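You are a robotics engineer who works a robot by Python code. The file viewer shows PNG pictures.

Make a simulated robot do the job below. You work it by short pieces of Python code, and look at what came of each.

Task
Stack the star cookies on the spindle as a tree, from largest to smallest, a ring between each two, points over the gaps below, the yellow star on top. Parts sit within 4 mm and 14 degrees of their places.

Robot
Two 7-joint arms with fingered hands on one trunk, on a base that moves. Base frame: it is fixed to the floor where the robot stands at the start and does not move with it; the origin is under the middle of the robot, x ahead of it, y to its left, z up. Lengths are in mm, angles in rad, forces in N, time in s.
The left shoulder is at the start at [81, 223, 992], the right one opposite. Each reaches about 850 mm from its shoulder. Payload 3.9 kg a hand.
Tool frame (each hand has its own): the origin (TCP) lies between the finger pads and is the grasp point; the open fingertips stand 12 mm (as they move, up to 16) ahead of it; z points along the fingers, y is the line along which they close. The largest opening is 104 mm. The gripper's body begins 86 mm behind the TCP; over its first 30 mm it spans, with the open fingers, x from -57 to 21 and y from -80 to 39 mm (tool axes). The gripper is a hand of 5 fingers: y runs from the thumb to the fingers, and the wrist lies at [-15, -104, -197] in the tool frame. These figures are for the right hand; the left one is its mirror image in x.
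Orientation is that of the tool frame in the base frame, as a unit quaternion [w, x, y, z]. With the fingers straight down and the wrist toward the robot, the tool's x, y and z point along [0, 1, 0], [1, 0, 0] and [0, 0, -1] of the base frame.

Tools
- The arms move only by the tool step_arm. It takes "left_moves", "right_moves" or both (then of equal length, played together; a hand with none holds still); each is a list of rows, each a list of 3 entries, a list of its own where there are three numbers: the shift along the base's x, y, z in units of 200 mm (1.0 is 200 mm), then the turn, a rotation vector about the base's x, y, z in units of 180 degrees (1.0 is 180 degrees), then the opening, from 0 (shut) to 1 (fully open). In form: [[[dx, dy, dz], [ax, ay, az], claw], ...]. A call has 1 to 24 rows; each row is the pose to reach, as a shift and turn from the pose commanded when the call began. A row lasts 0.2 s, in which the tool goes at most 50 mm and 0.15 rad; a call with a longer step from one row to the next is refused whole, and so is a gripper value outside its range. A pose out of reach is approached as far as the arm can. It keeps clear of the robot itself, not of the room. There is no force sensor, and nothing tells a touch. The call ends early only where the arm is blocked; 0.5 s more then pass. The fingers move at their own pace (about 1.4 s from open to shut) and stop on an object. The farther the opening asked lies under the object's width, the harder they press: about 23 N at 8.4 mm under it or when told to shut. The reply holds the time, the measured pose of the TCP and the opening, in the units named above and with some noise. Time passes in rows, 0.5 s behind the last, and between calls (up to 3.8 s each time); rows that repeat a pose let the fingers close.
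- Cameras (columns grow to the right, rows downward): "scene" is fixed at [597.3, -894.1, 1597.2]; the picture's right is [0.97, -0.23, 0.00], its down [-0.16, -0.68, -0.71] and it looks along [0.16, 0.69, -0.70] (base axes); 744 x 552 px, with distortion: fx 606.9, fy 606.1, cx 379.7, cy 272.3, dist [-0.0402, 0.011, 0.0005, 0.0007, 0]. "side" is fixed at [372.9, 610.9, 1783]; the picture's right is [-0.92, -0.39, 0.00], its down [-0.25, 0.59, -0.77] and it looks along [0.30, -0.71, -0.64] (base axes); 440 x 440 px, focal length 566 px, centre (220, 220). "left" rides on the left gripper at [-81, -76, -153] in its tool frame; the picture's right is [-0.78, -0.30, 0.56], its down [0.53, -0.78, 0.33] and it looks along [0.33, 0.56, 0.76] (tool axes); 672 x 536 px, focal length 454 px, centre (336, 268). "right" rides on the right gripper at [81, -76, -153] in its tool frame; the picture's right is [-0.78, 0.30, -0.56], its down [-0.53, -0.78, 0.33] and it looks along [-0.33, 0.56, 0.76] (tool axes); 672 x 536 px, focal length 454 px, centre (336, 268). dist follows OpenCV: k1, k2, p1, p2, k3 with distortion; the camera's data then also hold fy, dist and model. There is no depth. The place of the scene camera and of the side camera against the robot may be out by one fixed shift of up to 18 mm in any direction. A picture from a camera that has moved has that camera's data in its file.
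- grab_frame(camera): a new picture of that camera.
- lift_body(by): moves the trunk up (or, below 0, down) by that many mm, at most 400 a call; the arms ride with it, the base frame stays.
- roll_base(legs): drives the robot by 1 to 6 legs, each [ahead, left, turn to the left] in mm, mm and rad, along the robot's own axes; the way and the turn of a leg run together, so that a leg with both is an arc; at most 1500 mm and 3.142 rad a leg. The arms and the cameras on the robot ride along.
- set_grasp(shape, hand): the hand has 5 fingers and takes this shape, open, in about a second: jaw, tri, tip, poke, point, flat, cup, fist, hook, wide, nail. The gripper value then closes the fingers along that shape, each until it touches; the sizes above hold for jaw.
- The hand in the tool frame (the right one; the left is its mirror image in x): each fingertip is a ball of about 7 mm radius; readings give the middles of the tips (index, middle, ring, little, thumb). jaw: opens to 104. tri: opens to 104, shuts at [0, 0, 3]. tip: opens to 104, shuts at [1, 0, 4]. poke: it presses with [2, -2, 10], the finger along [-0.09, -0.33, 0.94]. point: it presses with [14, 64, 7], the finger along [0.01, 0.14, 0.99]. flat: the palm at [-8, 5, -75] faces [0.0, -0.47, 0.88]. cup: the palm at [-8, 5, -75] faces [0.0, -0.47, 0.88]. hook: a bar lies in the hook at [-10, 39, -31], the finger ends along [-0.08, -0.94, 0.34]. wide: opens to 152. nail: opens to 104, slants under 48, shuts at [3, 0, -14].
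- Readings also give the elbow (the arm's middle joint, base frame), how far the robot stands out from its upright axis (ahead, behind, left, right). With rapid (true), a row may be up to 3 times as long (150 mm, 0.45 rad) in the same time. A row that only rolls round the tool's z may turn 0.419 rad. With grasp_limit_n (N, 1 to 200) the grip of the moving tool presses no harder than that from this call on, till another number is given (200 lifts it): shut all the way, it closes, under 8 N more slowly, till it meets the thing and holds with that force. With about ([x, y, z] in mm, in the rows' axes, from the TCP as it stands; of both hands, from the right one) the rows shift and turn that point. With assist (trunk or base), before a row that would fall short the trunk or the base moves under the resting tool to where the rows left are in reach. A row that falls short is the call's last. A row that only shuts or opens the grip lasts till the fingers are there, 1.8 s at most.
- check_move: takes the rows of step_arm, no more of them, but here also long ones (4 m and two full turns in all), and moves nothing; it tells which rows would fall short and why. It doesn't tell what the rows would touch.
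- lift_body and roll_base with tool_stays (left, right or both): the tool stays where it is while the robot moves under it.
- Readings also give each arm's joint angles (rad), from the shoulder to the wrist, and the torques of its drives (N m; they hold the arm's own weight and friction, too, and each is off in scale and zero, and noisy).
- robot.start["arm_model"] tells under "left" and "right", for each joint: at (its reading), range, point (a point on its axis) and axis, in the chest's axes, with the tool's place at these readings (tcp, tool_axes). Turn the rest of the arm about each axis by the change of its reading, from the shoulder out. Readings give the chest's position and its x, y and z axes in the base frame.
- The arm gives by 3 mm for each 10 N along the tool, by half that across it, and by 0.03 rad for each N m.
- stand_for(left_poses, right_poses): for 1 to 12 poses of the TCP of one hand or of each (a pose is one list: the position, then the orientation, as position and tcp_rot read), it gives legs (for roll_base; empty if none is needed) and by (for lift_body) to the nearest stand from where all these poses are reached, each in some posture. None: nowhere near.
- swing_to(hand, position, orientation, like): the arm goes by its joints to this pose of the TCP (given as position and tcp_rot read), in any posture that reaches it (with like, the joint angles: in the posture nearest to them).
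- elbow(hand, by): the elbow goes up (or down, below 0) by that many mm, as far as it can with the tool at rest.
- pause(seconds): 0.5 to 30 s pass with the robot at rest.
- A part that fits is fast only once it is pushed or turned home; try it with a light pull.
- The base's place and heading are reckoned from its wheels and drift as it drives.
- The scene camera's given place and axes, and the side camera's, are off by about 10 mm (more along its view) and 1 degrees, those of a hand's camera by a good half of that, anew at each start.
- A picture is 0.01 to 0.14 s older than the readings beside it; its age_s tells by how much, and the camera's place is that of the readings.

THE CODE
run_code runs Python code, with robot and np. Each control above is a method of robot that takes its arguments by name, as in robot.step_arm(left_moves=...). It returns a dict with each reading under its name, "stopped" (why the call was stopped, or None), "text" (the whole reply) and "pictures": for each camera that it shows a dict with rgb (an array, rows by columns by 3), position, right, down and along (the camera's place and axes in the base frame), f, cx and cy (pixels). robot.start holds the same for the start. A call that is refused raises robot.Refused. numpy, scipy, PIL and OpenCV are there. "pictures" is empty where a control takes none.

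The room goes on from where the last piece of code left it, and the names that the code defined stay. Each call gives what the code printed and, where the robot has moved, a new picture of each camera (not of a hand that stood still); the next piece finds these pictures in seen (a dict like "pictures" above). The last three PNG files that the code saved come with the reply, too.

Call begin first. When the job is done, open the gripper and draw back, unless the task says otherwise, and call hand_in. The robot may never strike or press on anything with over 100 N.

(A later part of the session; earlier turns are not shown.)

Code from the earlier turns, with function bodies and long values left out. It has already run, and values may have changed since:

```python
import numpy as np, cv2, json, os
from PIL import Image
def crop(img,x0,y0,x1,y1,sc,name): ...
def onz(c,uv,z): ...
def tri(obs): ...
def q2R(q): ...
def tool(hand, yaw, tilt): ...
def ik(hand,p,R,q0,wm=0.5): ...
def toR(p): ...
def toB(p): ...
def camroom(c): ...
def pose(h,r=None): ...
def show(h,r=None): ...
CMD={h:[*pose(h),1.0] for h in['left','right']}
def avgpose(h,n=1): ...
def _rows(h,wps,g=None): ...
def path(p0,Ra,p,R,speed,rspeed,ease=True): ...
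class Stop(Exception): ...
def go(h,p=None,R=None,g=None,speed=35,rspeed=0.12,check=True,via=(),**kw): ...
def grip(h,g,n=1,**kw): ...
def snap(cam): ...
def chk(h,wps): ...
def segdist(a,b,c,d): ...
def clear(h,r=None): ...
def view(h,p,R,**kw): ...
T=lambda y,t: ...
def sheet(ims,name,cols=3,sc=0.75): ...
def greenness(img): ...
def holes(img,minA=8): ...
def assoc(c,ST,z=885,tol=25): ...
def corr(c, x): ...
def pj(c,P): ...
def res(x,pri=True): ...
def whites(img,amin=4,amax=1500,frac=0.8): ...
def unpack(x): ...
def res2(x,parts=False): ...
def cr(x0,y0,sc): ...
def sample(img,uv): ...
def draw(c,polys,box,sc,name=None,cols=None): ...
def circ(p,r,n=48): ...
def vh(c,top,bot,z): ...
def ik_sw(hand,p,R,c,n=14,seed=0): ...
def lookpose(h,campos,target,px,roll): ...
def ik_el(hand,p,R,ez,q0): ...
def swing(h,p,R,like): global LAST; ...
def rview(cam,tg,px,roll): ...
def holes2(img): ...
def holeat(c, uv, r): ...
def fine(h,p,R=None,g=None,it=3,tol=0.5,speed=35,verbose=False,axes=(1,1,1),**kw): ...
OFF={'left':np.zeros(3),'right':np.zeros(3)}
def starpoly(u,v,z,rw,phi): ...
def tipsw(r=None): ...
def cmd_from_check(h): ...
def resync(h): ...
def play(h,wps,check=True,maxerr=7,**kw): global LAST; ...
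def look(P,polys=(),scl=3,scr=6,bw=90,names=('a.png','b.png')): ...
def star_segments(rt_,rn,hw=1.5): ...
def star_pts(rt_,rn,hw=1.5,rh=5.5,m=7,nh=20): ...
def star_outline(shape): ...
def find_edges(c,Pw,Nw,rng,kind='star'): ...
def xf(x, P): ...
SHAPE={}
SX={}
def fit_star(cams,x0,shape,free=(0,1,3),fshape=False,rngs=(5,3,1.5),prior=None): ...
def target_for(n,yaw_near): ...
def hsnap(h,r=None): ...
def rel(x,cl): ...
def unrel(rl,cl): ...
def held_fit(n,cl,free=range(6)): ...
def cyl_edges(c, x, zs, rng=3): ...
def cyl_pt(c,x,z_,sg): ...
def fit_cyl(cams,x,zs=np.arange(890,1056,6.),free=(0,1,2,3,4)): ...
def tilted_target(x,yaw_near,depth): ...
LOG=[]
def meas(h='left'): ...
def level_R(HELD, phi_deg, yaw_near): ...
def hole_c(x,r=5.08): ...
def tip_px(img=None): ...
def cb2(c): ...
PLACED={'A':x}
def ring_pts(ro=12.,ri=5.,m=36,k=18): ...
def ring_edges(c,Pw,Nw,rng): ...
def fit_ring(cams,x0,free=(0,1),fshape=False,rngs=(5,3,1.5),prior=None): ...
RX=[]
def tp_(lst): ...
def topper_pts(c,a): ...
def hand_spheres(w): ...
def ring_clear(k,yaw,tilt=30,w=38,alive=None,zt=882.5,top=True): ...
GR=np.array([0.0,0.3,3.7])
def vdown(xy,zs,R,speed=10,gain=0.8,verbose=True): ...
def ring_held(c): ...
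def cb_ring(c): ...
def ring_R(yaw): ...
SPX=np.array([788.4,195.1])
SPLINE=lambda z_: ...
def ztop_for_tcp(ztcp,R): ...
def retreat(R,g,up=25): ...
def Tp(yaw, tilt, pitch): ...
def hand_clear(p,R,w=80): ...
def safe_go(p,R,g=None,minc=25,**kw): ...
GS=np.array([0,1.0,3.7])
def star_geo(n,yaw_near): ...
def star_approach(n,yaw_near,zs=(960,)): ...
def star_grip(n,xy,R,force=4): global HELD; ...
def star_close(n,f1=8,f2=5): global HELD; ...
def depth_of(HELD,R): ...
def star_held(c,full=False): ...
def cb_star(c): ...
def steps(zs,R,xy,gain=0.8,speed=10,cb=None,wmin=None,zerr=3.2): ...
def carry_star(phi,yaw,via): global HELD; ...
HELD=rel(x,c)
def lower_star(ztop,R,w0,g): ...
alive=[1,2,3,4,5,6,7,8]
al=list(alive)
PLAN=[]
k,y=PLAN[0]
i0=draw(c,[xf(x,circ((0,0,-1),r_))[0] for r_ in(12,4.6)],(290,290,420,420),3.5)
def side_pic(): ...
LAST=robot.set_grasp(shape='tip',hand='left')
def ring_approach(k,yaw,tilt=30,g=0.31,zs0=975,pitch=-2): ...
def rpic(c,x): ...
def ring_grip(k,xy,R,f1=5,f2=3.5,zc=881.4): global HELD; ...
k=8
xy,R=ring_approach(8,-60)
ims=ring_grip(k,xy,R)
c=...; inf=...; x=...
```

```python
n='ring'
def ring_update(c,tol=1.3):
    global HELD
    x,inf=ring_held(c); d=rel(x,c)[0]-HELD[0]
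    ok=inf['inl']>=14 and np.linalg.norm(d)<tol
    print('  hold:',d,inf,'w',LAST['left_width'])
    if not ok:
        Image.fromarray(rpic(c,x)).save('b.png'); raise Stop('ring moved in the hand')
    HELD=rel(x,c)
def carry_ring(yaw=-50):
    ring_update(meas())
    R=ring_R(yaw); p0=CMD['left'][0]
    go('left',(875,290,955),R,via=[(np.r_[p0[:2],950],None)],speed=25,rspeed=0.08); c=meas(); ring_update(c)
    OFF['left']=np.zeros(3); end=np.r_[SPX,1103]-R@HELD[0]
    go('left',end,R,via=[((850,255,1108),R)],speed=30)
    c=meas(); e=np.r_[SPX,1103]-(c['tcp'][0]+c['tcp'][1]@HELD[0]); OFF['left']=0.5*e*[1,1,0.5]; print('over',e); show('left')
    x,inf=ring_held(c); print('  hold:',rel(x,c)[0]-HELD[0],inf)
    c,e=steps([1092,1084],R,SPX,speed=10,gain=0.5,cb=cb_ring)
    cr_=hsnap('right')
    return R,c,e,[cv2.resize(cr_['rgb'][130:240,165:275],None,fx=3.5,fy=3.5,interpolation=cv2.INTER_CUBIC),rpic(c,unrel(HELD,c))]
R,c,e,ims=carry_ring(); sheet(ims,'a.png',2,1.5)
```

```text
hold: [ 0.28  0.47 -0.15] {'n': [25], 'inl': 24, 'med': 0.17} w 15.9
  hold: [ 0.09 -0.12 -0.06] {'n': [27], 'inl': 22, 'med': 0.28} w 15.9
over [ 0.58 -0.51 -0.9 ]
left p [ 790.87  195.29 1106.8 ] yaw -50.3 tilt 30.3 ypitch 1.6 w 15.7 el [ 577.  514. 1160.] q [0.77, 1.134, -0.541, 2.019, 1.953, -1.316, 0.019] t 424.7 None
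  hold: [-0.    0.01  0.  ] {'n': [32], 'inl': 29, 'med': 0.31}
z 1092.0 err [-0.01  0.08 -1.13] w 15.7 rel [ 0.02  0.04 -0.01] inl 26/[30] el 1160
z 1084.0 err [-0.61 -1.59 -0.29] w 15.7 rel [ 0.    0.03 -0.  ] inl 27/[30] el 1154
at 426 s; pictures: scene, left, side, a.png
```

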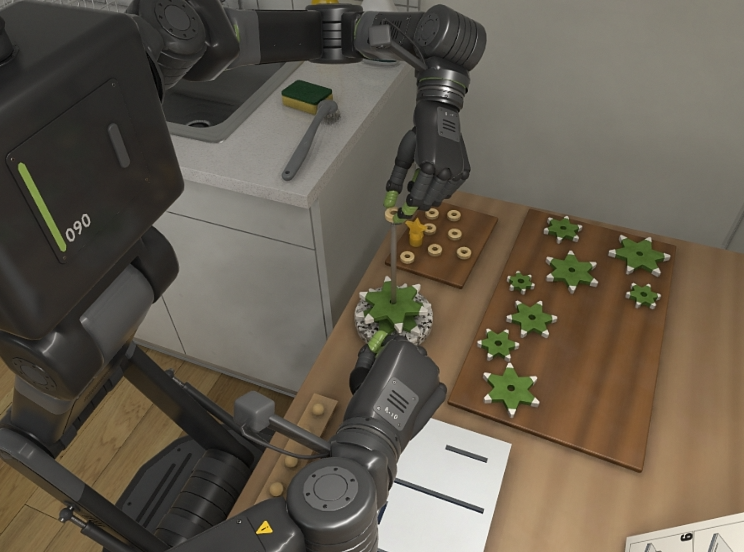

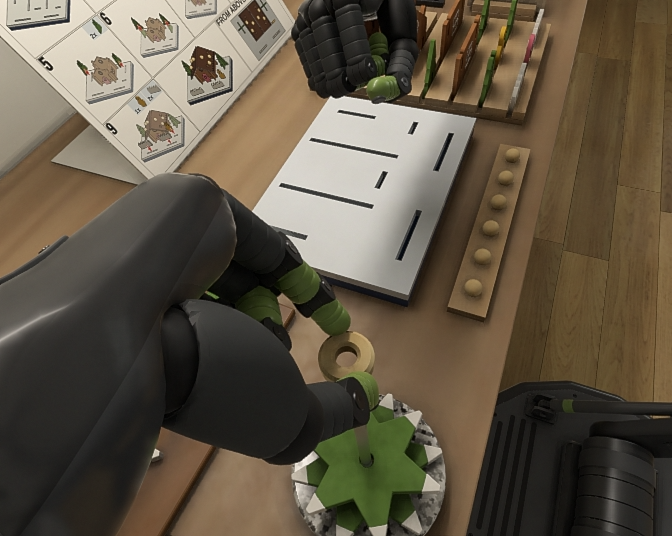

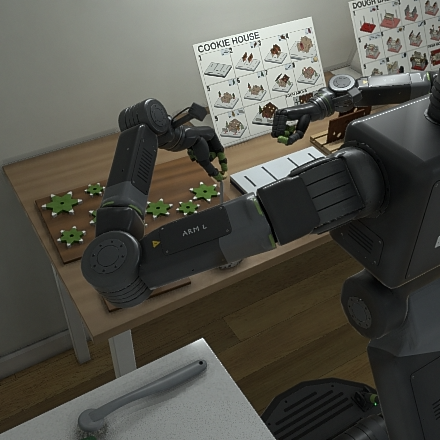

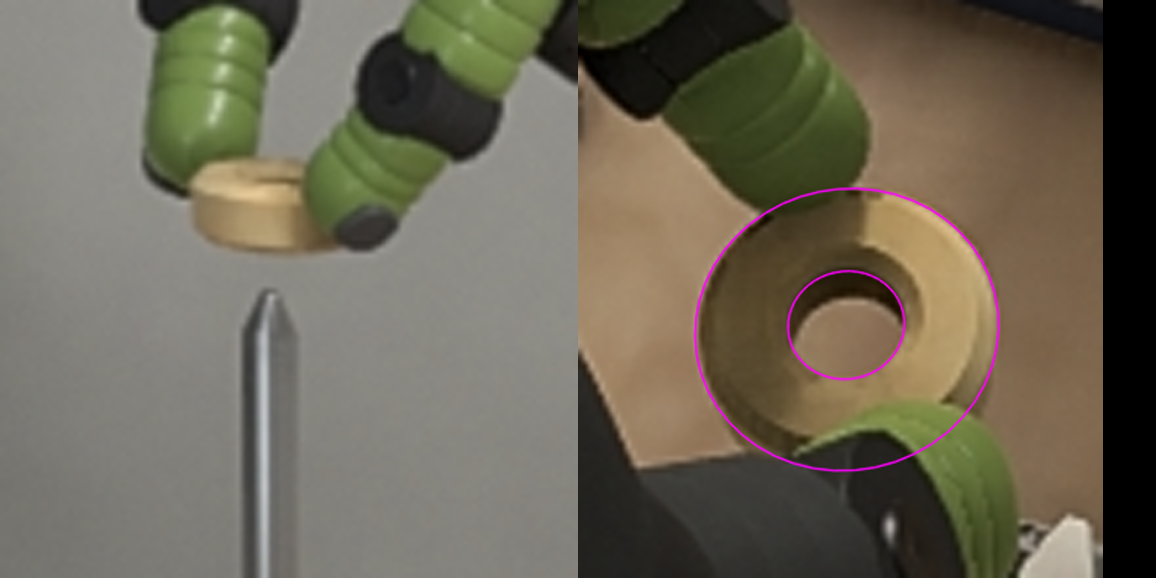

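```python
def thread_ring(R,zstar):
    w0=LAST['left_width']
    c,e=steps([1077,1069,1060,1049],R,SPX,speed=4,gain=0.4,cb=cb_ring)
    cr_=hsnap('right'); i1=cv2.resize(cr_['rgb'][150:260,165:275],None,fx=4,fy=4,interpolation=cv2.INTER_CUBIC)
    x,inf=ring_held(c)
    if inf['inl']<8 or LAST['left_width']<w0-4:
        sheet([i1,rpic(c,x)],'b.png',2,1); raise Stop('check threading')
    zend=ztop_for_tcp(zstar+12.4+3.5,R)
    zs=[z_ for z_ in np.arange(1020,zend+14,-32)]+([zend] if zend<1046 else [])
    for z_ in zs:
        c,e=steps([z_],R,SPLINE,speed=10,gain=0.5,cb=cb_ring)
        x,inf=ring_held(c)
        if inf['inl']<6 or LAST['left_width']<w0-4: print('slipping: let go here'); break
    i2=rpic(c,x)
    c=retreat(R,0.33,up=15); cr_=hsnap('right'); c2=hsnap('left')
    xr_,_,inf=fit_ring([c2,cr_],[*SPX,zstar+9.3,0,0,0],free=(0,1,2),rngs=(3,1.5)); print('ring rests at',xr_[:3],inf); show('left')
    v=int(pj(cr_,[*SPX,zstar])[0][1])
    return [i1,i2,cv2.resize(cr_['rgb'][v-50:v+60,140:290],None,fx=4,fy=4,interpolation=cv2.INTER_CUBIC)]
sheet(thread_ring(R,905.5),'a.png',3,1); alive.remove(8)
```

```text
z 1077.0 err [-0.21 -0.02  0.06] w 15.7 rel [ 0.02  0.05 -0.01] inl 32/[36] el 1150
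z 1069.0 err [0.37 0.05 0.58] w 14.5 rel [ 0.14  1.38 -0.03] inl 6/[11] el 1152
STOPPED None err 7.272155647986795 0.6102530711322266 time_s: 430.0
left_position: [764.2, -281.6, 1069.4]
left_tcp_rot: [0.032, 0.964, 0.043, -0.261]
left_width: 12.3
left_shape: tip
left_fingertips: [[-1.7, 7.5, 3.5], [7.7, -3.0, -54.4], [25.2, -5.3, -60.8], [37.3, -6.6, -67.2], [-1.1, -16.1, 2.7]]
left_joint angles: [0.674, 1.138, -0.557, 2.012, 1.9
left p [ 790.91  194.34 1069.4 ] yaw -50.2 tilt 30.4 ypitch 2.2 w 12.3 el [ 569.  514. 1152.] q [0.674, 1.138, -0.557, 2.012, 1.916, -1.244, -0.056] t 430.0 None
Traceback (most recent call last):
  File "code72", line 4, in thread_ring
    c,e=steps([1077,1069,1060,1049],R,SPX,speed=4,gain=0.4,cb=cb_ring)
        ~~~~~^^^^^^^^^^^^^^^^^^^^^^^^^^^^^^^^^^^^^^^^^^^^^^^^^^^^^^^^^
  File "code66", line 13, in steps
    go('left',p+OFF['left'],R,speed=speed)
    ~~^^^^^^^^^^^^^^^^^^^^^^^^^^^^^^^^^^^^
  File "code10", line 35, in go
    return play(h,wps,**kw)
  File "code32", line 22, in play
    raise Stop(r['stopped'])
Stop: None
at 430 s; pictures: scene, left, side
```

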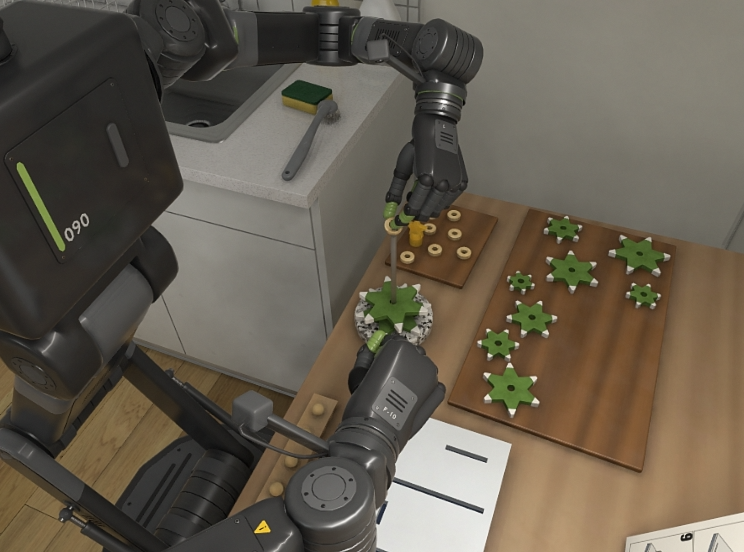

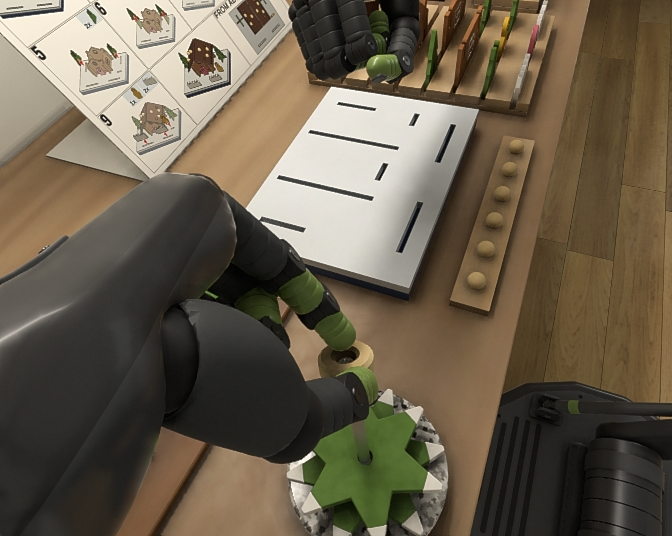

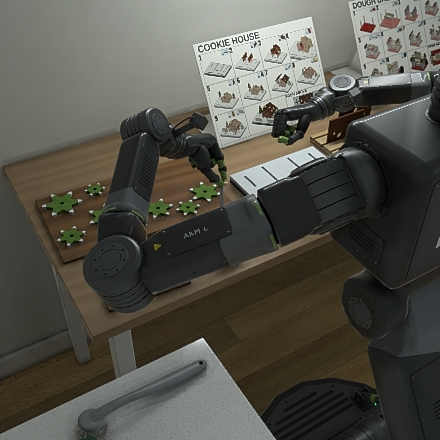

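```python
c=hsnap('left'); cr_=hsnap('right'); S3=snap('scene')
sheet([cr_['rgb'][150:230,175:255],c['rgb'][315:395,305:385],S3['rgb'][205:245,372:412].repeat(2,0).repeat(2,1)],'a.png',3,6.2)
print(LOG[-3:],LAST['left_joint torques'])
```

```text
[(426.4, array([ 791.65,  194.83, 1086.09]), array([ 791.98,  196.62, 1086.88]), [0.723, 1.136, -0.55, 2.014, 1.936, -1.285, -0.021]), (427.4, array([ 791.35,  194.04, 1079.02]), array([ 791.57,  195.06, 1079.54]), [0.703, 1.14, -0.553, 2.016, 1.929, -1.271, -0.035]), (428.7, array([ 791.26,  194.03, 1071.03]), array([ 791.  ,  194.98, 1071.01]), [0.684, 1.138, -0.559, 2.014, 1.916, -1.257, -0.045])] [4.66, 6.34, 2.1, 0.85, -1.25, -0.22, -0.42]
at 430 s; pictures: a.png
```

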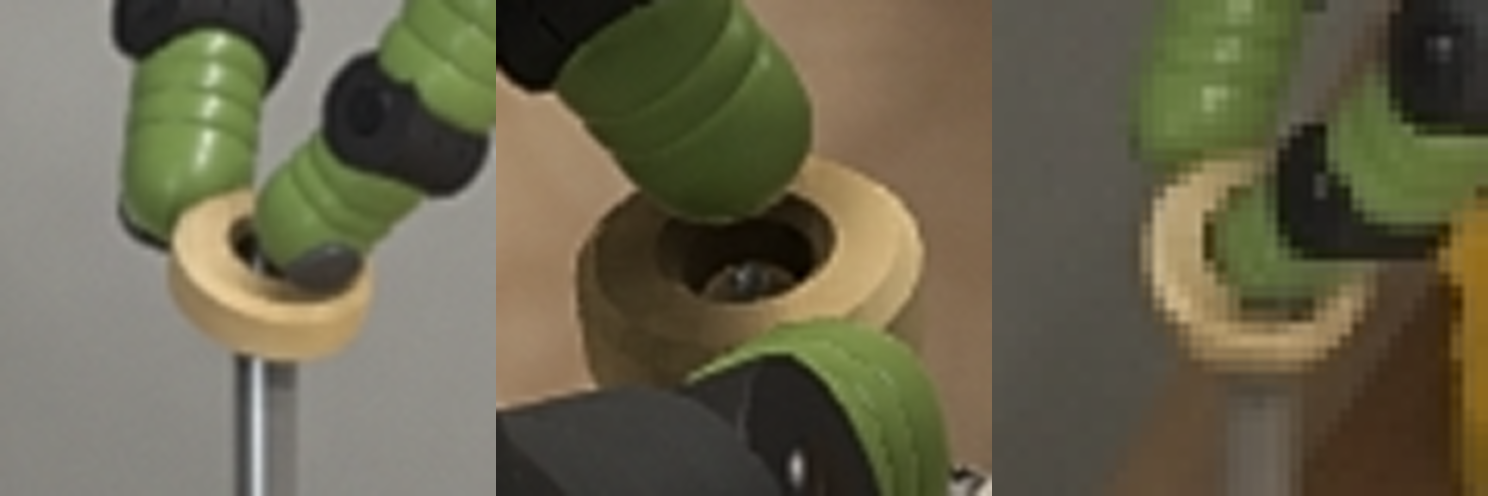

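```python
def true_cmd(h='left'):
    t=robot.check_move(**{h+'_moves':[[[0,0,0],[0,0,0],CMD[h][2]]]})['text']
    tips=np.array(json.loads(t[t.index('[['):t.rindex(']]')+2]))
    now=np.array(LAST[h+'_fingertips'])@q2R(LAST[h+'_tcp_rot']).T+LAST[h+'_position']
    return pose(h)[0]+toR((tips-now).mean(0))
pc=true_cmd(); print('commanded',pc,'measured',pose('left')[0])
CMD['left'][0]=pc; CMD['left'][1]=R
go('left',np.r_[790.9,194.6,1068.6],speed=2,maxerr=10); show('left')
cr1=hsnap('right'); c1=hsnap('left')
grip('left',0.3); show('left')
cr2=hsnap('right'); c2=hsnap('left')
sheet([cr1['rgb'][150:230,175:255],c1['rgb'][315:395,305:385],cr2['rgb'][150:230,175:255],c2['rgb'][315:395,305:385]],'a.png',4,4.6)
crop(cr2['rgb'],130,150,310,450,2.5,'b.png')
```

```text
commanded [ 791.34  194.48 1062.63] measured [ 790.91  194.34 1069.4 ]
left p [ 790.88  194.2  1070.3 ] yaw -50.3 tilt 30.3 ypitch 1.8 w 11.8 el [ 569.  514. 1152.] q [0.679, 1.138, -0.557, 2.016, 1.913, -1.25, -0.047] t 431.0 None
left p [ 791.71  194.4  1068.3 ] yaw -50.0 tilt 30.3 ypitch 1.7 w 30.6 el [ 569.  514. 1152.] q [0.675, 1.138, -0.559, 2.016, 1.911, -1.248, -0.049] t 432.3 None
at 432 s; pictures: scene, left, side, a.png, b.png
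```

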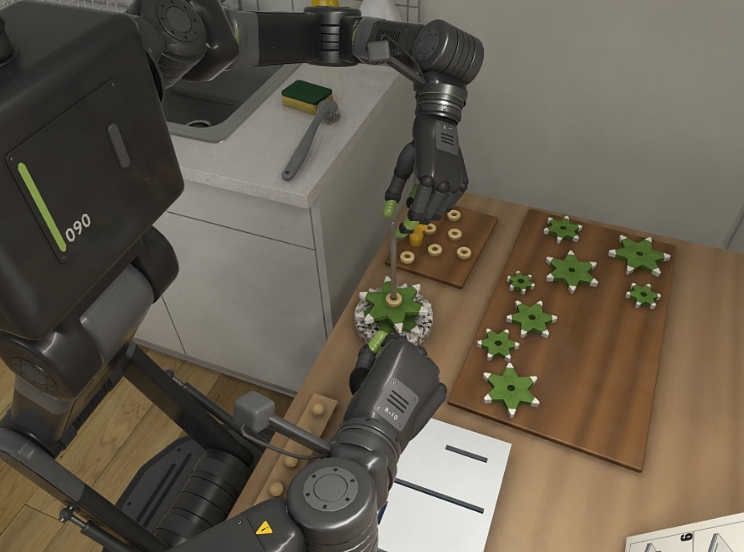

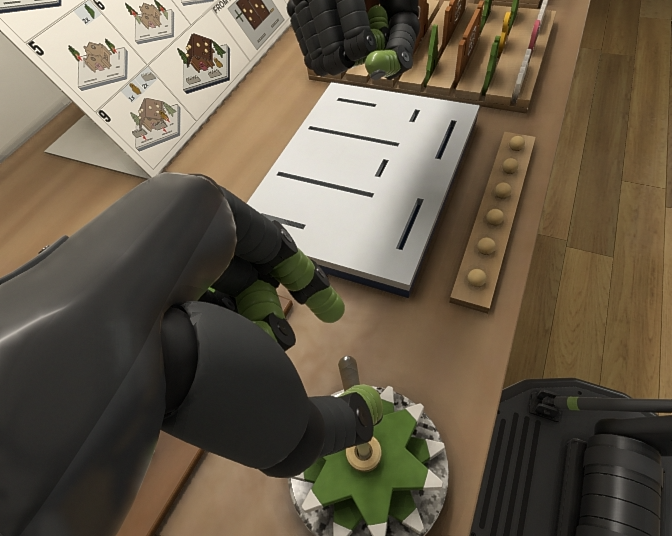

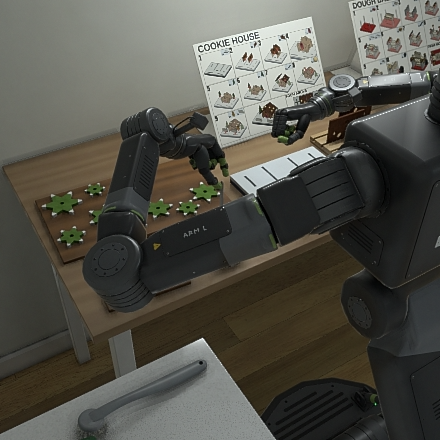

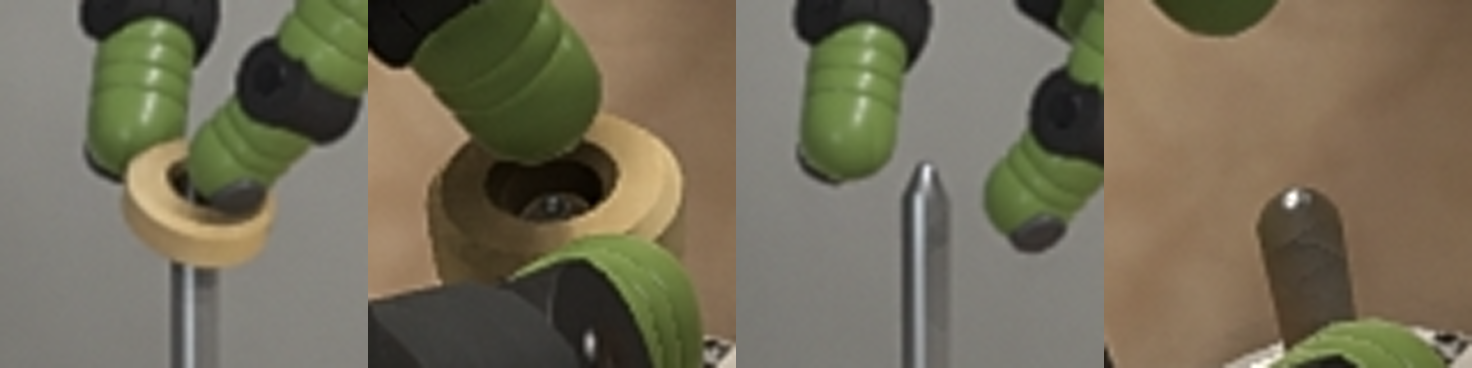

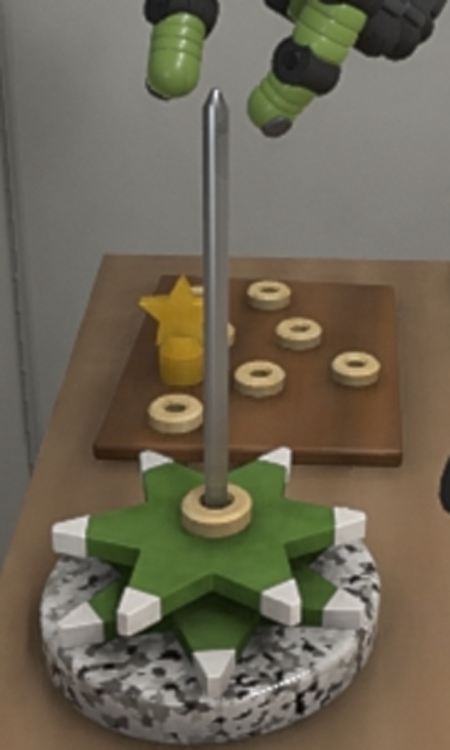

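```python
alive.remove(8)
def tip_px(c,guess):
    u,v=np.round(pj(c,guess)[0]).astype(int); w=9
    g=c['rgb'][v-w:v+w+1,u-w:u+w+1].astype(float); b=g[...,2]; t=np.clip(b-0.6*b.max()-0.4*np.median(b),0,None); yy,xx=np.mgrid[v-w:v+w+1,u-w:u+w+1]
    return np.array([(t*xx).sum(),(t*yy).sum()])/t.sum(),b.max()
TV=[]
def tipview():
    c=hsnap('left'); uv,mx=tip_px(c,[*SPX,1065.5]); P=onz(c,uv,1065.3)[0]; TV.append((c,uv)); print('tcp',c['tcp'][0],'tip',P[:2],mx)
tipview()
for dz,dy in [(-12,0),(10,0),(22,0),(10,-3),(3,3),(10,0)]:
    go('left',np.array([791,195,1068.5+dz])+R@[0,dy,0],speed=8); tipview()
print(tri(TV))
xc,md=fit_cyl([t[0] for t in TV],[788.4,195,0,0,4],zs=np.arange(1010,1056,3.),free=(0,1)); print(xc,md)
go('left',(791,195,1090),speed=10)
go('left',(850,240,1090),speed=25); tipview()
go('left',(830,270,1075),speed=25); tipview()
go('left',(800,290,1090),speed=25); tipview()
print(tri(TV))
ims=[]
for c,uv in TV[:2]+TV[3:4]+TV[-3:]:
    ims.append(draw(c,[np.array([[*SPX,1065.3]]),circ((*SPX,1057.5),4)],(uv[0]-20,uv[1]-15,uv[0]+20,uv[1]+35),6))
sheet(ims,'a.png',6,1)
```

```text
tcp [ 791.89  194.42 1068.12] tip [788.55 195.42] 255.0
tcp [ 789.98  194.41 1056.84] tip [788.15 195.57] 235.0
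tcp [ 790.52  193.26 1079.81] tip [787.99 194.75] 221.0
tcp [ 790.91  194.27 1091.08] tip [786.04 196.29] 121.0
tcp [ 789.91  197.24 1078.94] tip [788.85 195.12] 234.0
tcp [ 793.5   191.98 1070.85] tip [789.19 194.89] 244.0
tcp [ 789.95  194.46 1078.1 ] tip [788.13 195.02] 255.0
(array([ 784.33,  201.32, 1081.16]), [array([ 1.17, -0.5 ]), array([-0.27, -2.61]), array([-0.83,  1.66]), array([-3.22, -2.13]), array([1.49, 0.65]), array([2.34, 2.05]), array([-0.39,  0.8 ])])
[790.2 192.3   0.    0.    4. ] [(26, -0.22), (31, 0.16), (11, 1.95), (10, 0.12), (23, -0.41), (21, -0.67), (21, 0.93)]
tcp [ 849.96  238.74 1090.52] tip [788.95 196.11] 255.0
tcp [ 829.74  270.74 1074.51] tip [788.54 196.48] 255.0
tcp [ 799.14  289.99 1089.87] tip [788.5  196.78] 255.0
(array([ 788.75,  194.37, 1062.69]), [array([0.99, 0.28]), array([ 0.35, -0.15]), array([-0.8 ,  1.05]), array([-3.59, -3.58]), array([1.32, 1.04]), array([1.93, 1.77]), array([-0.26,  0.66]), array([ 0.07, -0.45]), array([-0.31, -0.11]), array([ 0.5 , -0.21])])
at 444 s; pictures: scene, left, side, a.png
```

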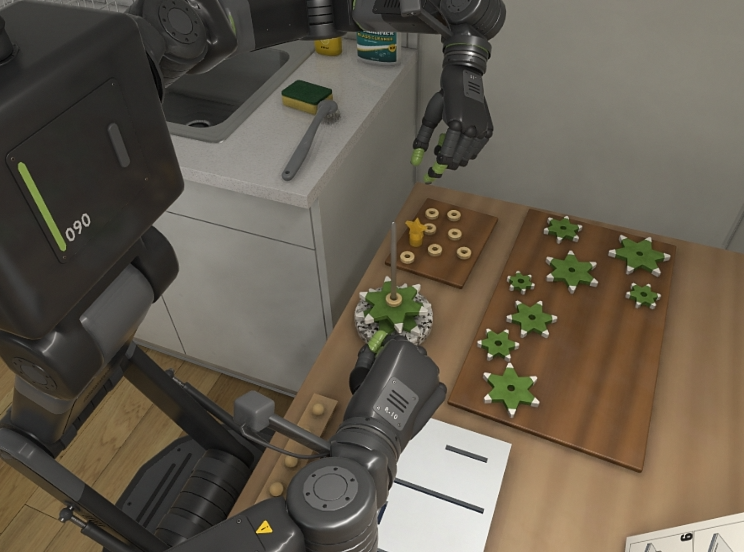

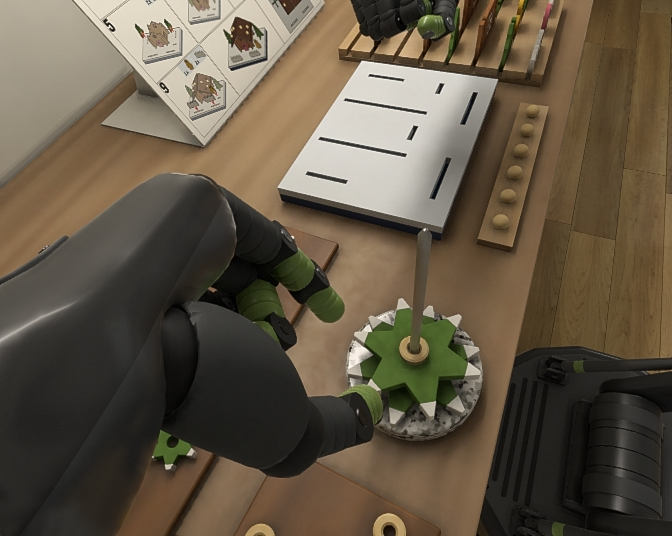

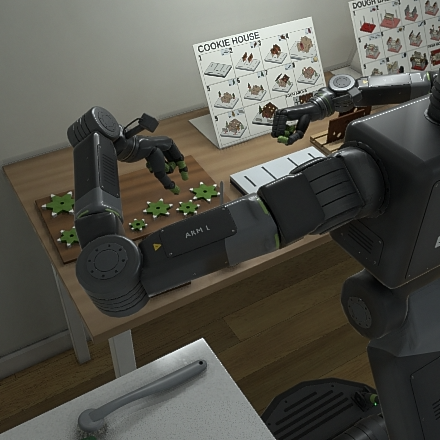

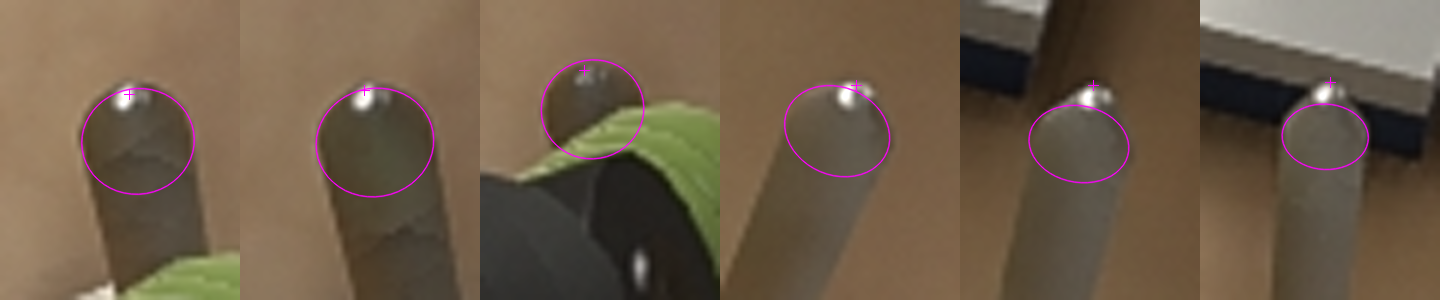

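```python
def stack_check(ns):
    cr_=hsnap('right')
    for n_ in ns:
        x,_,inf=fit_star([cr_],np.r_[SPX,PLACED[n_][2:4],0,0],SHAPE[n_],free=(0,2,3),rngs=(3,1.5)); print(' ',n_,'u %.1f z %.1f phi %.1f'%(x[0],x[2],np.degrees(x[3])),inf['inl'],end=';')
    print()
stack_check('AB')
def star_pick(n_,yaw,route):
    global n,HELD
    n=n_
    xy,R,g=star_geo(n,yaw)
    for p,y in route: safe_go(p,T(y,30),g)
    xy,R,g,c=star_approach(n,yaw,zs=(985,950))
    c,e=vdown(xy,[888,884,881.4],R,speed=5,gain=0.4,verbose=False)
    x,_,inf=fit_star([c],SX[n],SHAPE[n]); print('before: z %.1f'%c['tcp'][0][2],x[:2]-SX[n][:2],rel(x,c)[0],inf,clear('left')[0])
    if inf['inl']<25 or np.linalg.norm(x[:2]-SX[n][:2])>2.5 or c['tcp'][0][2]>884.3: raise Stop('not seated')
    for i in range(4):
        grip('left',0.0,2,grasp_limit_n=6)
        if LAST['left_width']<2*SHAPE[n][1]+4.5: break
        print('still open',LAST['left_width']); go('left',CMD['left'][0]+[0,0,0.3])
    c=meas(); x,_,inf=fit_star([c],x,SHAPE[n],rngs=(9,5,2.5,1.5)); HELD=rel(x,c); print('closed w %.1f (2rn %.1f) depth %.1f'%(LAST['left_width'],2*SHAPE[n][1],depth_of(HELD,R)),HELD[0],inf)
    go('left',CMD['left'][0]+[0,0,16],speed=6,grasp_limit_n=4)
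    c=meas(); x,inf=star_held(c); print('lifted w',LAST['left_width'],cb_star(c))
    im=draw(c,[xf(x,star_outline(SHAPE[n]))[0]],(260,240,470,470),2.5)
    Image.fromarray(im).save('a.png')
    if inf['inl']<22 or np.linalg.norm(rel(x,c)[0]-HELD[0])>2: raise Stop('not held well')
    HELD=rel(x,c); return R,g
def star_geo(n,yaw_near):
    rn=SHAPE[n][1]; wclosed=2*rn+2
    ph=np.degrees(SX[n][3])+30; yaw=ph+60*np.round((yaw_near-ph)/60)
    R=Tp(yaw,30,0)
    return SX[n][:2]-(R@GS)[:2],R,(wclosed+14)/104
GS=np.array([0,0.5,3.7])
xy,R,g=star_geo('C',43); print(chk('left',[((950,350,1060),T(-15,30)),(np.r_[xy,985],R),(np.r_[xy,880],R)])[:300])
R,g=star_pick('C',43,[((960,360,1050),-15),((1070,430,1010),20)])
```

```text
A u 789.7 z 887.4 phi -29.3 27;  B u 789.0 z 905.8 phi 0.3 68;
every row is in reach
left fingertips at the last pose, as now bent (base frame): [[1217.0, -251.0, 876.0], [1186.0, -222.0, 916.0], [1181.0, -205.0, 915.0], [1178.0, -192.0, 915.0], [1172.0, -257.0, 877.0]]
at [ 961.  360. 1050.] hand-sp 68 arm-sp [343, 329] el [ 590.  507. 1152.] q [ 0.8   1.08 -0.56  1.4   1.74 -1.2  -0.03] w 68.7
at [1071.  430. 1012.] hand-sp 207 arm-sp [315, 310] el [ 632.  481. 1144.] q [ 0.93  0.94 -0.69  1.12  1.32 -0.92  0.45] w 68.7
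at [1132.  461.  983.] hand-sp 286 arm-sp [274, 268] el [ 676.  443. 1139.] q [ 1.03  0.78 -0.76  0.91  0.9  -0.84  0.94] w 68.7
at [1132.  462.  952.] hand-sp 280 arm-sp [264, 257] el [ 678.  434. 1127.] q [ 0.99  0.74 -0.76  0.84  0.9  -0.76  0.91] w 68.7
 z 925 err [-0.11 -0.21  2.36]
C at [1132.21  459.61] [-0.98  0.24] 0.05047642713314524 {'n': [66], 'inl': 65, 'med': 0.27}
 z 906 err [-0.28  1.16 -0.01]
 z 896 err [ 0.51 -0.39 -0.75]
([246, 240], array([ 683.,  416., 1110.]), array([ 977.,  471., 1062.]))
C off centre [ 0.28 -0.67] {'n': [69], 'inl': 63, 'med': 0.34}
before: z 881.7 [-0.25 -0.28] [ 0.23 -0.24  4.12] {'n': [67], 'inl': 51, 'med': 0.41} [238, 232]
closed w 54.6 (2rn 51.0) depth 4.1 [ 0.32 -0.5   4.55] {'n': [61], 'inl': 47, 'med': 0.44}
lifted w 51.8 rel [ 0.22  0.09 -0.13] phi 12.8 free dz -2.3 tilt [ 1.46 -1.34] inl 48/51
at 459 s; pictures: scene, left, side, a.png
```

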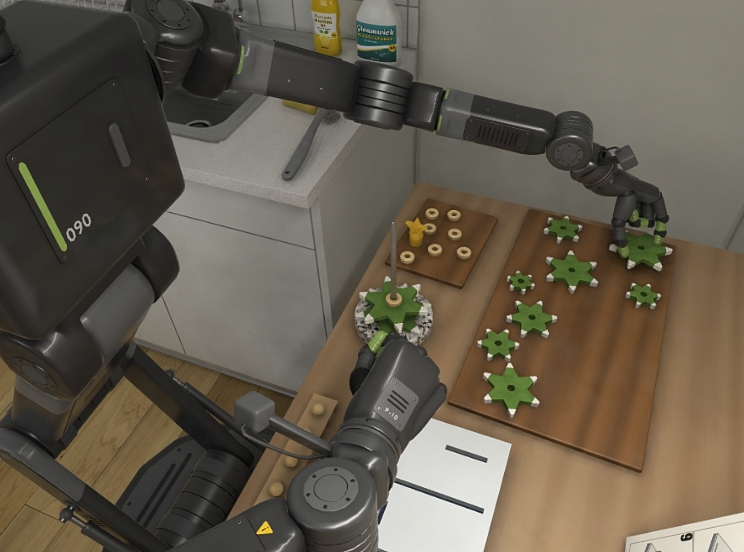

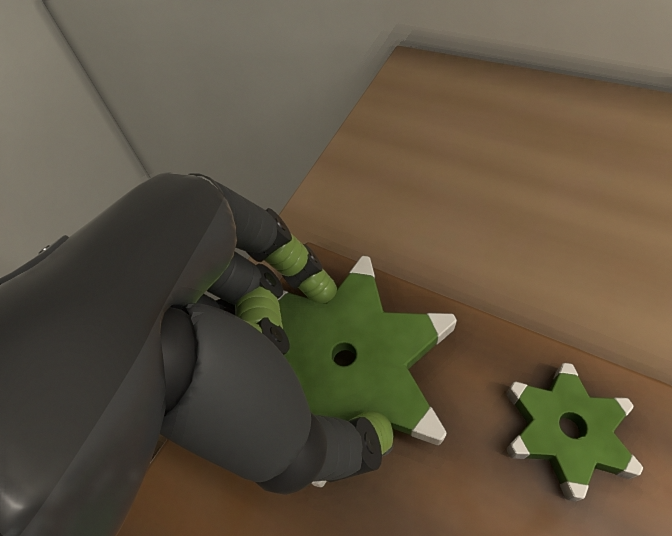

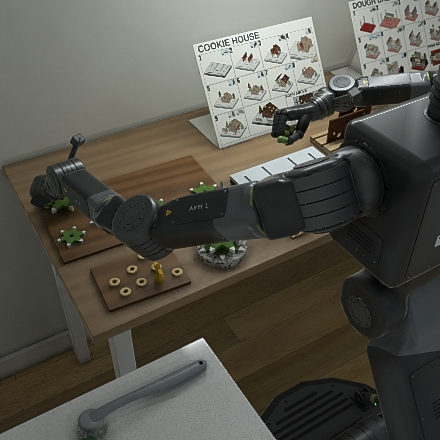

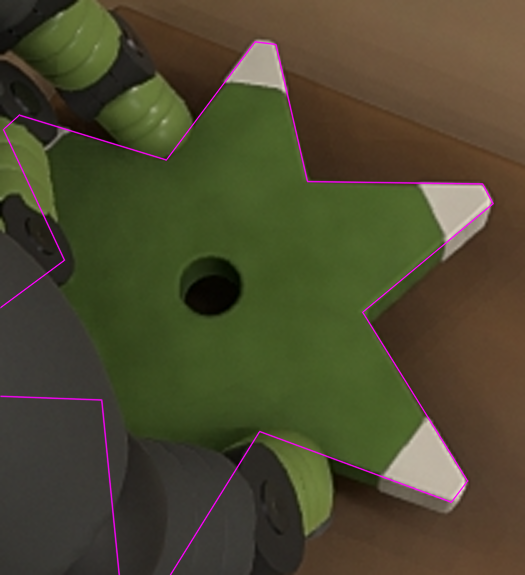

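```python
ZTOP={n_:887.7+18*i for i,n_ in enumerate('ABCEDFGHIJ')}
PH={n_:30.4+30*(i%2) for i,n_ in enumerate('ABCEDFGHIJ')}
def refine_held(c):
    global HELD
    xf_,inf=star_held(c,True); x0=unrel(HELD,c); dz=np.clip(0.7*(xf_[2]-x0[2]+0.9),-2,1)
    x0[2]+=dz; x,_,inf=fit_star([c],x0,SHAPE[n],free=(0,1,3),rngs=(4,2.5,1.5)); HELD=rel(x,c); print('held',HELD[0],'dz %.1f'%dz,inf)
def star_place(g,yaw,via):
    refine_held(meas())
    R,w0=carry_star(PH[n],yaw,via)
    c,e=steps([1091,1081],R,SPX,speed=10,gain=0.5,cb=cb_star,wmin=w0-4)
    if np.hypot(*e[:2])>1.5: c,e=steps([1078],R,SPX,speed=5,gain=0.5,cb=cb_star,wmin=w0-4)
    if np.hypot(*e[:2])>2: raise Stop('off line')
    x,inf=star_held(c)
    if inf['inl']<18 or np.linalg.norm(rel(x,c)[0]-HELD[0])>1.5: raise Stop('moved in hand')
    zt=ZTOP[n]
    c,e=steps([1072,1066,1059]+([1047] if zt<1040 else []),R,SPX,speed=4,gain=0.4,cb=cb_star,wmin=w0-5,zerr=2.8)
    ims=lower_star(zt,R,w0,g); return ims
def lower_star(ztop,R,w0,g):
    zs=[z_ for z_ in np.arange(1017,ztop+18,-30)]+[z_ for z_ in(ztop+8,ztop+1.0) if z_<1046 or z_==ztop+1.0]
    c,e=steps(zs,R,SPLINE,speed=10,gain=0.5,wmin=w0-6)
    x,inf=star_held(c); print('before release phi %.1f'%np.degrees(x[3]),rel(x,c)[0]-HELD[0],inf)
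    c=retreat(R,g,up=22); c2=hsnap('left'); cr_=hsnap('right')
    x0=np.r_[SPLINE(ztop),ztop,x[3],0,0]
    x1,_,inf=fit_star([c,c2],x0,SHAPE[n],free=range(6),rngs=(5,3,1.5),prior=[2,2,1,.2,.05,.05]); print('placed',n,x1[:3],np.degrees(x1[3:]),inf)
    x2,_,inf=fit_star([cr_],x1,SHAPE[n],free=(0,2,3,4,5),rngs=(3,1.5),prior=[2,2,2,.2,.05,.05]); print('  right cam',x2[:3],np.degrees(x2[3:]),inf)
    PLACED[n]=x1; PLACED[n][2]=ztop; show('left')
    u,v=pj(c2,x1[:3])[0]
    return [cv2.resize(cr_['rgb'][170:450,130:310],None,fx=2,fy=2,interpolation=cv2.INTER_CUBIC),draw(c2,[xf(x1,star_outline(SHAPE[n]))[0]],(u-130,v-130,u+130,v+130),2.15)]
Rm=level_R(HELD,PH['C'],-60)
sheet(star_place(g,-60,[((1125,455,940),None),((960,340,960),T(-20,30))]),'a.png',2,1)
```

```text
held [ 0.89 -0.05  5.31] dz -0.9 {'n': [61], 'inl': 52, 'med': 0.37}
left p [ 790.39  197.61 1110.1 ] yaw -59.2 tilt 29.8 ypitch 0.2 w 51.8 el [ 601.  503. 1156.] q [0.866, 1.061, -0.599, 1.936, 1.993, -1.459, -0.084] t 466.2 None
over: err [ 0.23 -1.21 -0.87] rel [-0.15  0.38  0.09] phi -89.2 free dz -0.5 tilt [-0.07  0.46] inl 47/46
z 1091.0 err [0.16 0.66 0.11] w 51.8 rel [ 0.01 -0.02 -0.01] phi -89.2 free dz -0.7 tilt [-0.22  0.21] inl 46/45 el 1153
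z 1081.0 err [-0.17  0.74 -1.11] w 51.8 rel [ 0.01 -0.01 -0.01] phi -89.2 free dz -0.9 tilt [-1.13 -0.76] inl 45/45 el 1152
z 1072.0 err [0.49 0.08 0.15] w 51.8 rel [ 0.02 -0.04 -0.01] phi -89.2 free dz -0.8 tilt [-0.82 -0.58] inl 45/47 el 1148
z 1066.0 err [-0.99  0.97  0.26] w 51.8 rel [ 0.01 -0.06 -0.01] phi -89.2 free dz -1.0 tilt [-1.02 -0.76] inl 47/48 el 1147
z 1059.0 err [ 0.01 -0.26 -0.31] w 51.8 rel [ 0.03 -0.07 -0.02] phi -89.2 free dz -1.1 tilt [-1.1  -0.81] inl 43/43 el 1145
z 1047.0 err [-0.54 -0.5  -0.5 ] w 51.1 rel [ 0.35 -0.   -0.2 ] phi -89.6 free dz -4.5 tilt [-3.95 -0.18] inl 37/38 el 1142
z 1017.0 err [ 0.62 -0.21  1.11] w 51.7  el 1136
z 987.0 err [0.18 0.34 0.02] w 51.7  el 1123
z 957.0 err [ 0.07 -0.25 -0.51] w 51.7  el 1114
z 931.7 err [-0.64  0.03 -0.16] w 51.7  el 1102
z 924.7 err [-0.54 -0.72 -0.96] w 51.1  el 1103
before release phi -89.2 [-0.14  0.23  0.08] {'n': [50], 'inl': 32, 'med': 0.46}
placed C [788.47 196.33 926.64] [-88.52   2.28  -0.91] {'n': [45, 92], 'inl': 85, 'med': 0.48}
  right cam [790.2  196.33 923.41] [-88.05   0.43   0.3 ] {'n': [93], 'inl': 89, 'med': 0.18}
left p [854.17 235.74 993.9 ] yaw -59.2 tilt 29.8 ypitch 0.2 w 68.3 el [ 611.  479. 1116.] q [0.757, 0.941, -0.679, 1.569, 1.876, -1.447, -0.456] t 483.9 None
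at 484 s; pictures: scene, left, side, a.png
```

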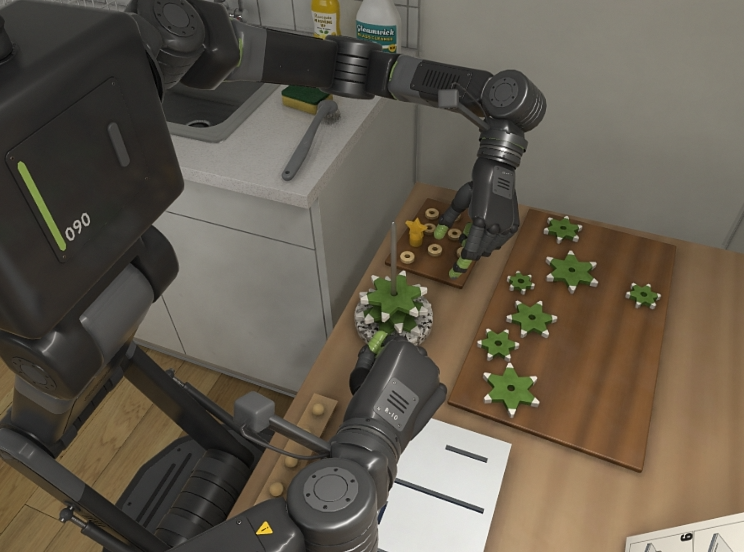

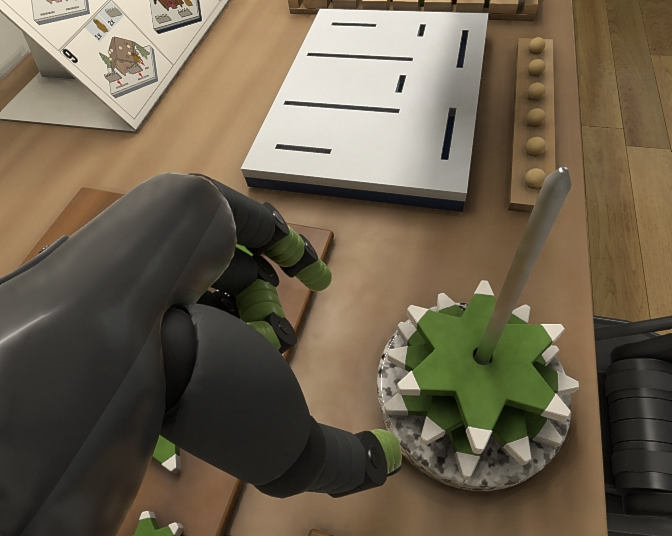

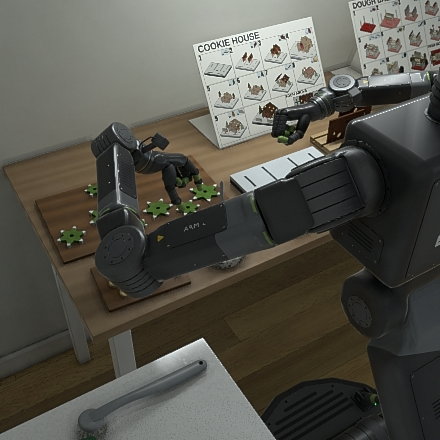

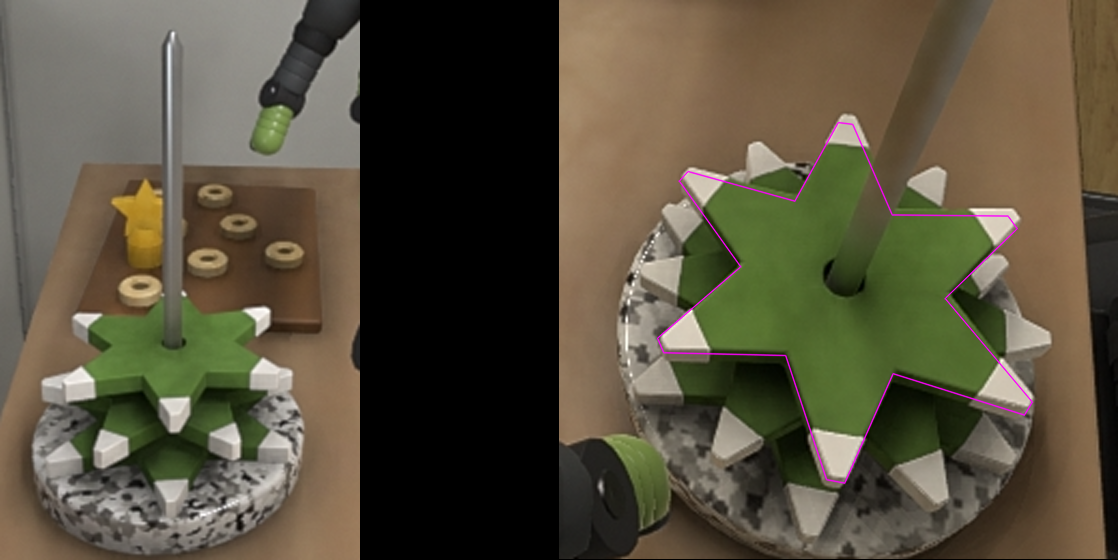

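```python
def plan_next():
    cand=[(min(*ring_clear(k,y,alive=alive,w=33),9)-0.04*abs(y+45),k,y) for k in alive for y in range(-65,-14,5)]
    sc_,k,y=max(cand); print('next ring',k,y,np.round(ring_clear(k,y,alive=alive,w=33),1)); return k,y
def ring_pick():
    global n
    n='ring'; k,y=plan_next()
    safe_go((870,300,max(CMD['left'][0][2],1000)),T(-45,30),0.31)
    xy,R=ring_approach(k,y,pitch=-1); ims=ring_grip(k,xy,R); alive.remove(k)
    Image.fromarray(np.hstack(ims)).save('b.png')
    return ims
def ring_state(c):
    x,inf=ring_held(c); return np.linalg.norm(rel(x,c)[0]-HELD[0]),inf['inl']
def thread_ring(R,zstar):
    w0=LAST['left_width']; zend=ztop_for_tcp(zstar+12.4+3.5,R)
    zs=[1078,1073,1069,1065,1060,1054,1046]+list(np.arange(1026,zend+10,-24)); zs=[z_ for z_ in zs if z_>zend+1]+[zend]
    i1=None
    for z_ in zs:
        c,e=steps([z_],R,SPLINE,speed=4 if z_>1040 else 8,gain=0.4,cb=cb_ring,zerr=99)
        d,inl=ring_state(c)
        if z_==1060 or i1 is None: i1=cv2.resize(snap('right')['rgb'][150:260,165:275],None,fx=3.5,fy=3.5,interpolation=cv2.INTER_CUBIC)
        bad=d>(1.0 if z_>1055 else 1.6) or inl<(12 if z_>1062 else 7) or e[2]<-2.3
        if bad:
            if z_>1074: sheet([i1,rpic(c,unrel(HELD,c))],'b.png',2,1); raise Stop('disturbed above the tip')
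            if z_>1071: continue
            print('slipping: let go here'); break
    i2=rpic(c,unrel(HELD,c))
    c=retreat(R,0.31,up=15); cr_=hsnap('right'); c2=hsnap('left')
    xr_,_,inf=fit_ring([c2,cr_],[*SPX,zstar+9.5,0,0,0],free=(0,1,2),rngs=(3,1.5)); print('ring rests at',xr_[:3],'expected z %.1f'%(zstar+9.3),inf); show('left')
    return [i1,i2,cv2.resize(cr_['rgb'][170:450,130:310],None,fx=2,fy=2,interpolation=cv2.INTER_CUBIC)]
ims=ring_pick()
R,c,e,ims2=carry_ring(); sheet(ims+ims2,'b.png',4,1)
sheet(thread_ring(R,ZTOP['C']),'a.png',3,1)
```

```text
next ring 6 -45 [12.6 74.4]
at [871. 300. 999.] hand-sp 79 arm-sp [346, 287] el [ 577.  508. 1138.] q [ 0.7   1.08 -0.62  1.52  1.93 -1.34 -0.42] w 33.7
at [810. 458. 974.] hand-sp 124 arm-sp [372, 407] el [ 522.  536. 1172.] q [ 0.5   1.29 -0.54  1.22  2.17 -1.49 -0.89] w 32.1
ring 6 moved [-0.6  -0.02] {'n': [38], 'inl': 37, 'med': 0.14}
off centre [-0.19  0.9 ] {'n': [49], 'inl': 45, 'med': 0.15} el [ 534.  520. 1133.]
before: z 882.7 rel [-0.38 -0.7   3.08] {'n': [46], 'inl': 46, 'med': 0.16}
closed w 14.5 [-0.88 -2.95  3.62] depth 2.7 {'n': [32], 'inl': 29, 'med': 0.17} [-0.3, 14.8, 4.2] [-1.0, -20.0, 4.3]
lifted w 14.5 [ 0.16  0.3  -0.09] {'n': [34], 'inl': 30, 'med': 0.21}
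  hold: [ 0.17  0.3  -0.09] {'n': [31], 'inl': 28, 'med': 0.19} w 14.5
  hold: [ 0.   -0.03 -0.  ] {'n': [33], 'inl': 28, 'med': 0.32} w 14.5
over [ 0.1  -0.01 -0.72]
left p [ 791.88  194.16 1106.1 ] yaw -50.2 tilt 30.1 ypitch 0.8 w 14.3 el [ 576.  514. 1168.] q [0.819, 1.145, -0.595, 2.018, 1.957, -1.306, 0.03] t 502.5 None
  hold: [ 0.02 -0.06 -0.01] {'n': [32], 'inl': 26, 'med': 0.25}
z 1092.0 err [-0.14 -0.24 -0.85] w 14.3 rel [ 0.06 -0.07 -0.04] inl 21/[24] el 1164
z 1084.0 err [-0.39  1.87 -0.66] w 14.3 rel [ 0.02 -0.07 -0.01] inl 26/[32] el 1160
z 1078.0 err [-1.   -1.25  1.04] w 14.3 rel [ 0.05 -0.07 -0.03] inl 23/[27] el 1161
z 1073.0 err [ 1.44 -0.55 -1.12] w 14.3 rel [ 0.01 -0.05 -0.01] inl 26/[30] el 1160
z 1069.0 err [-0.74 -0.94  0.22] w 14.3 rel [-0.09 -0.3   0.05] inl 23/[27] el 1160
z 1065.0 err [-0.58 -0.09 -1.97] w 12.8 rel [-0.23  1.69  0.17] inl 9/[14] el 1158
slipping: let go here
ring rests at [788.24 194.66 933.02] expected z 933.0 {'n': [44, 46], 'inl': 62, 'med': 0.44}
left p [ 850.37  240.66 1127.9 ] yaw -50.1 tilt 30.1 ypitch 0.9 w 30.7 el [ 610.  498. 1166.] q [0.946, 1.049, -0.595, 1.716, 1.97, -1.497, -0.108] t 512.6 None
at 513 s; pictures: scene, left, side, b.png, a.png
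```

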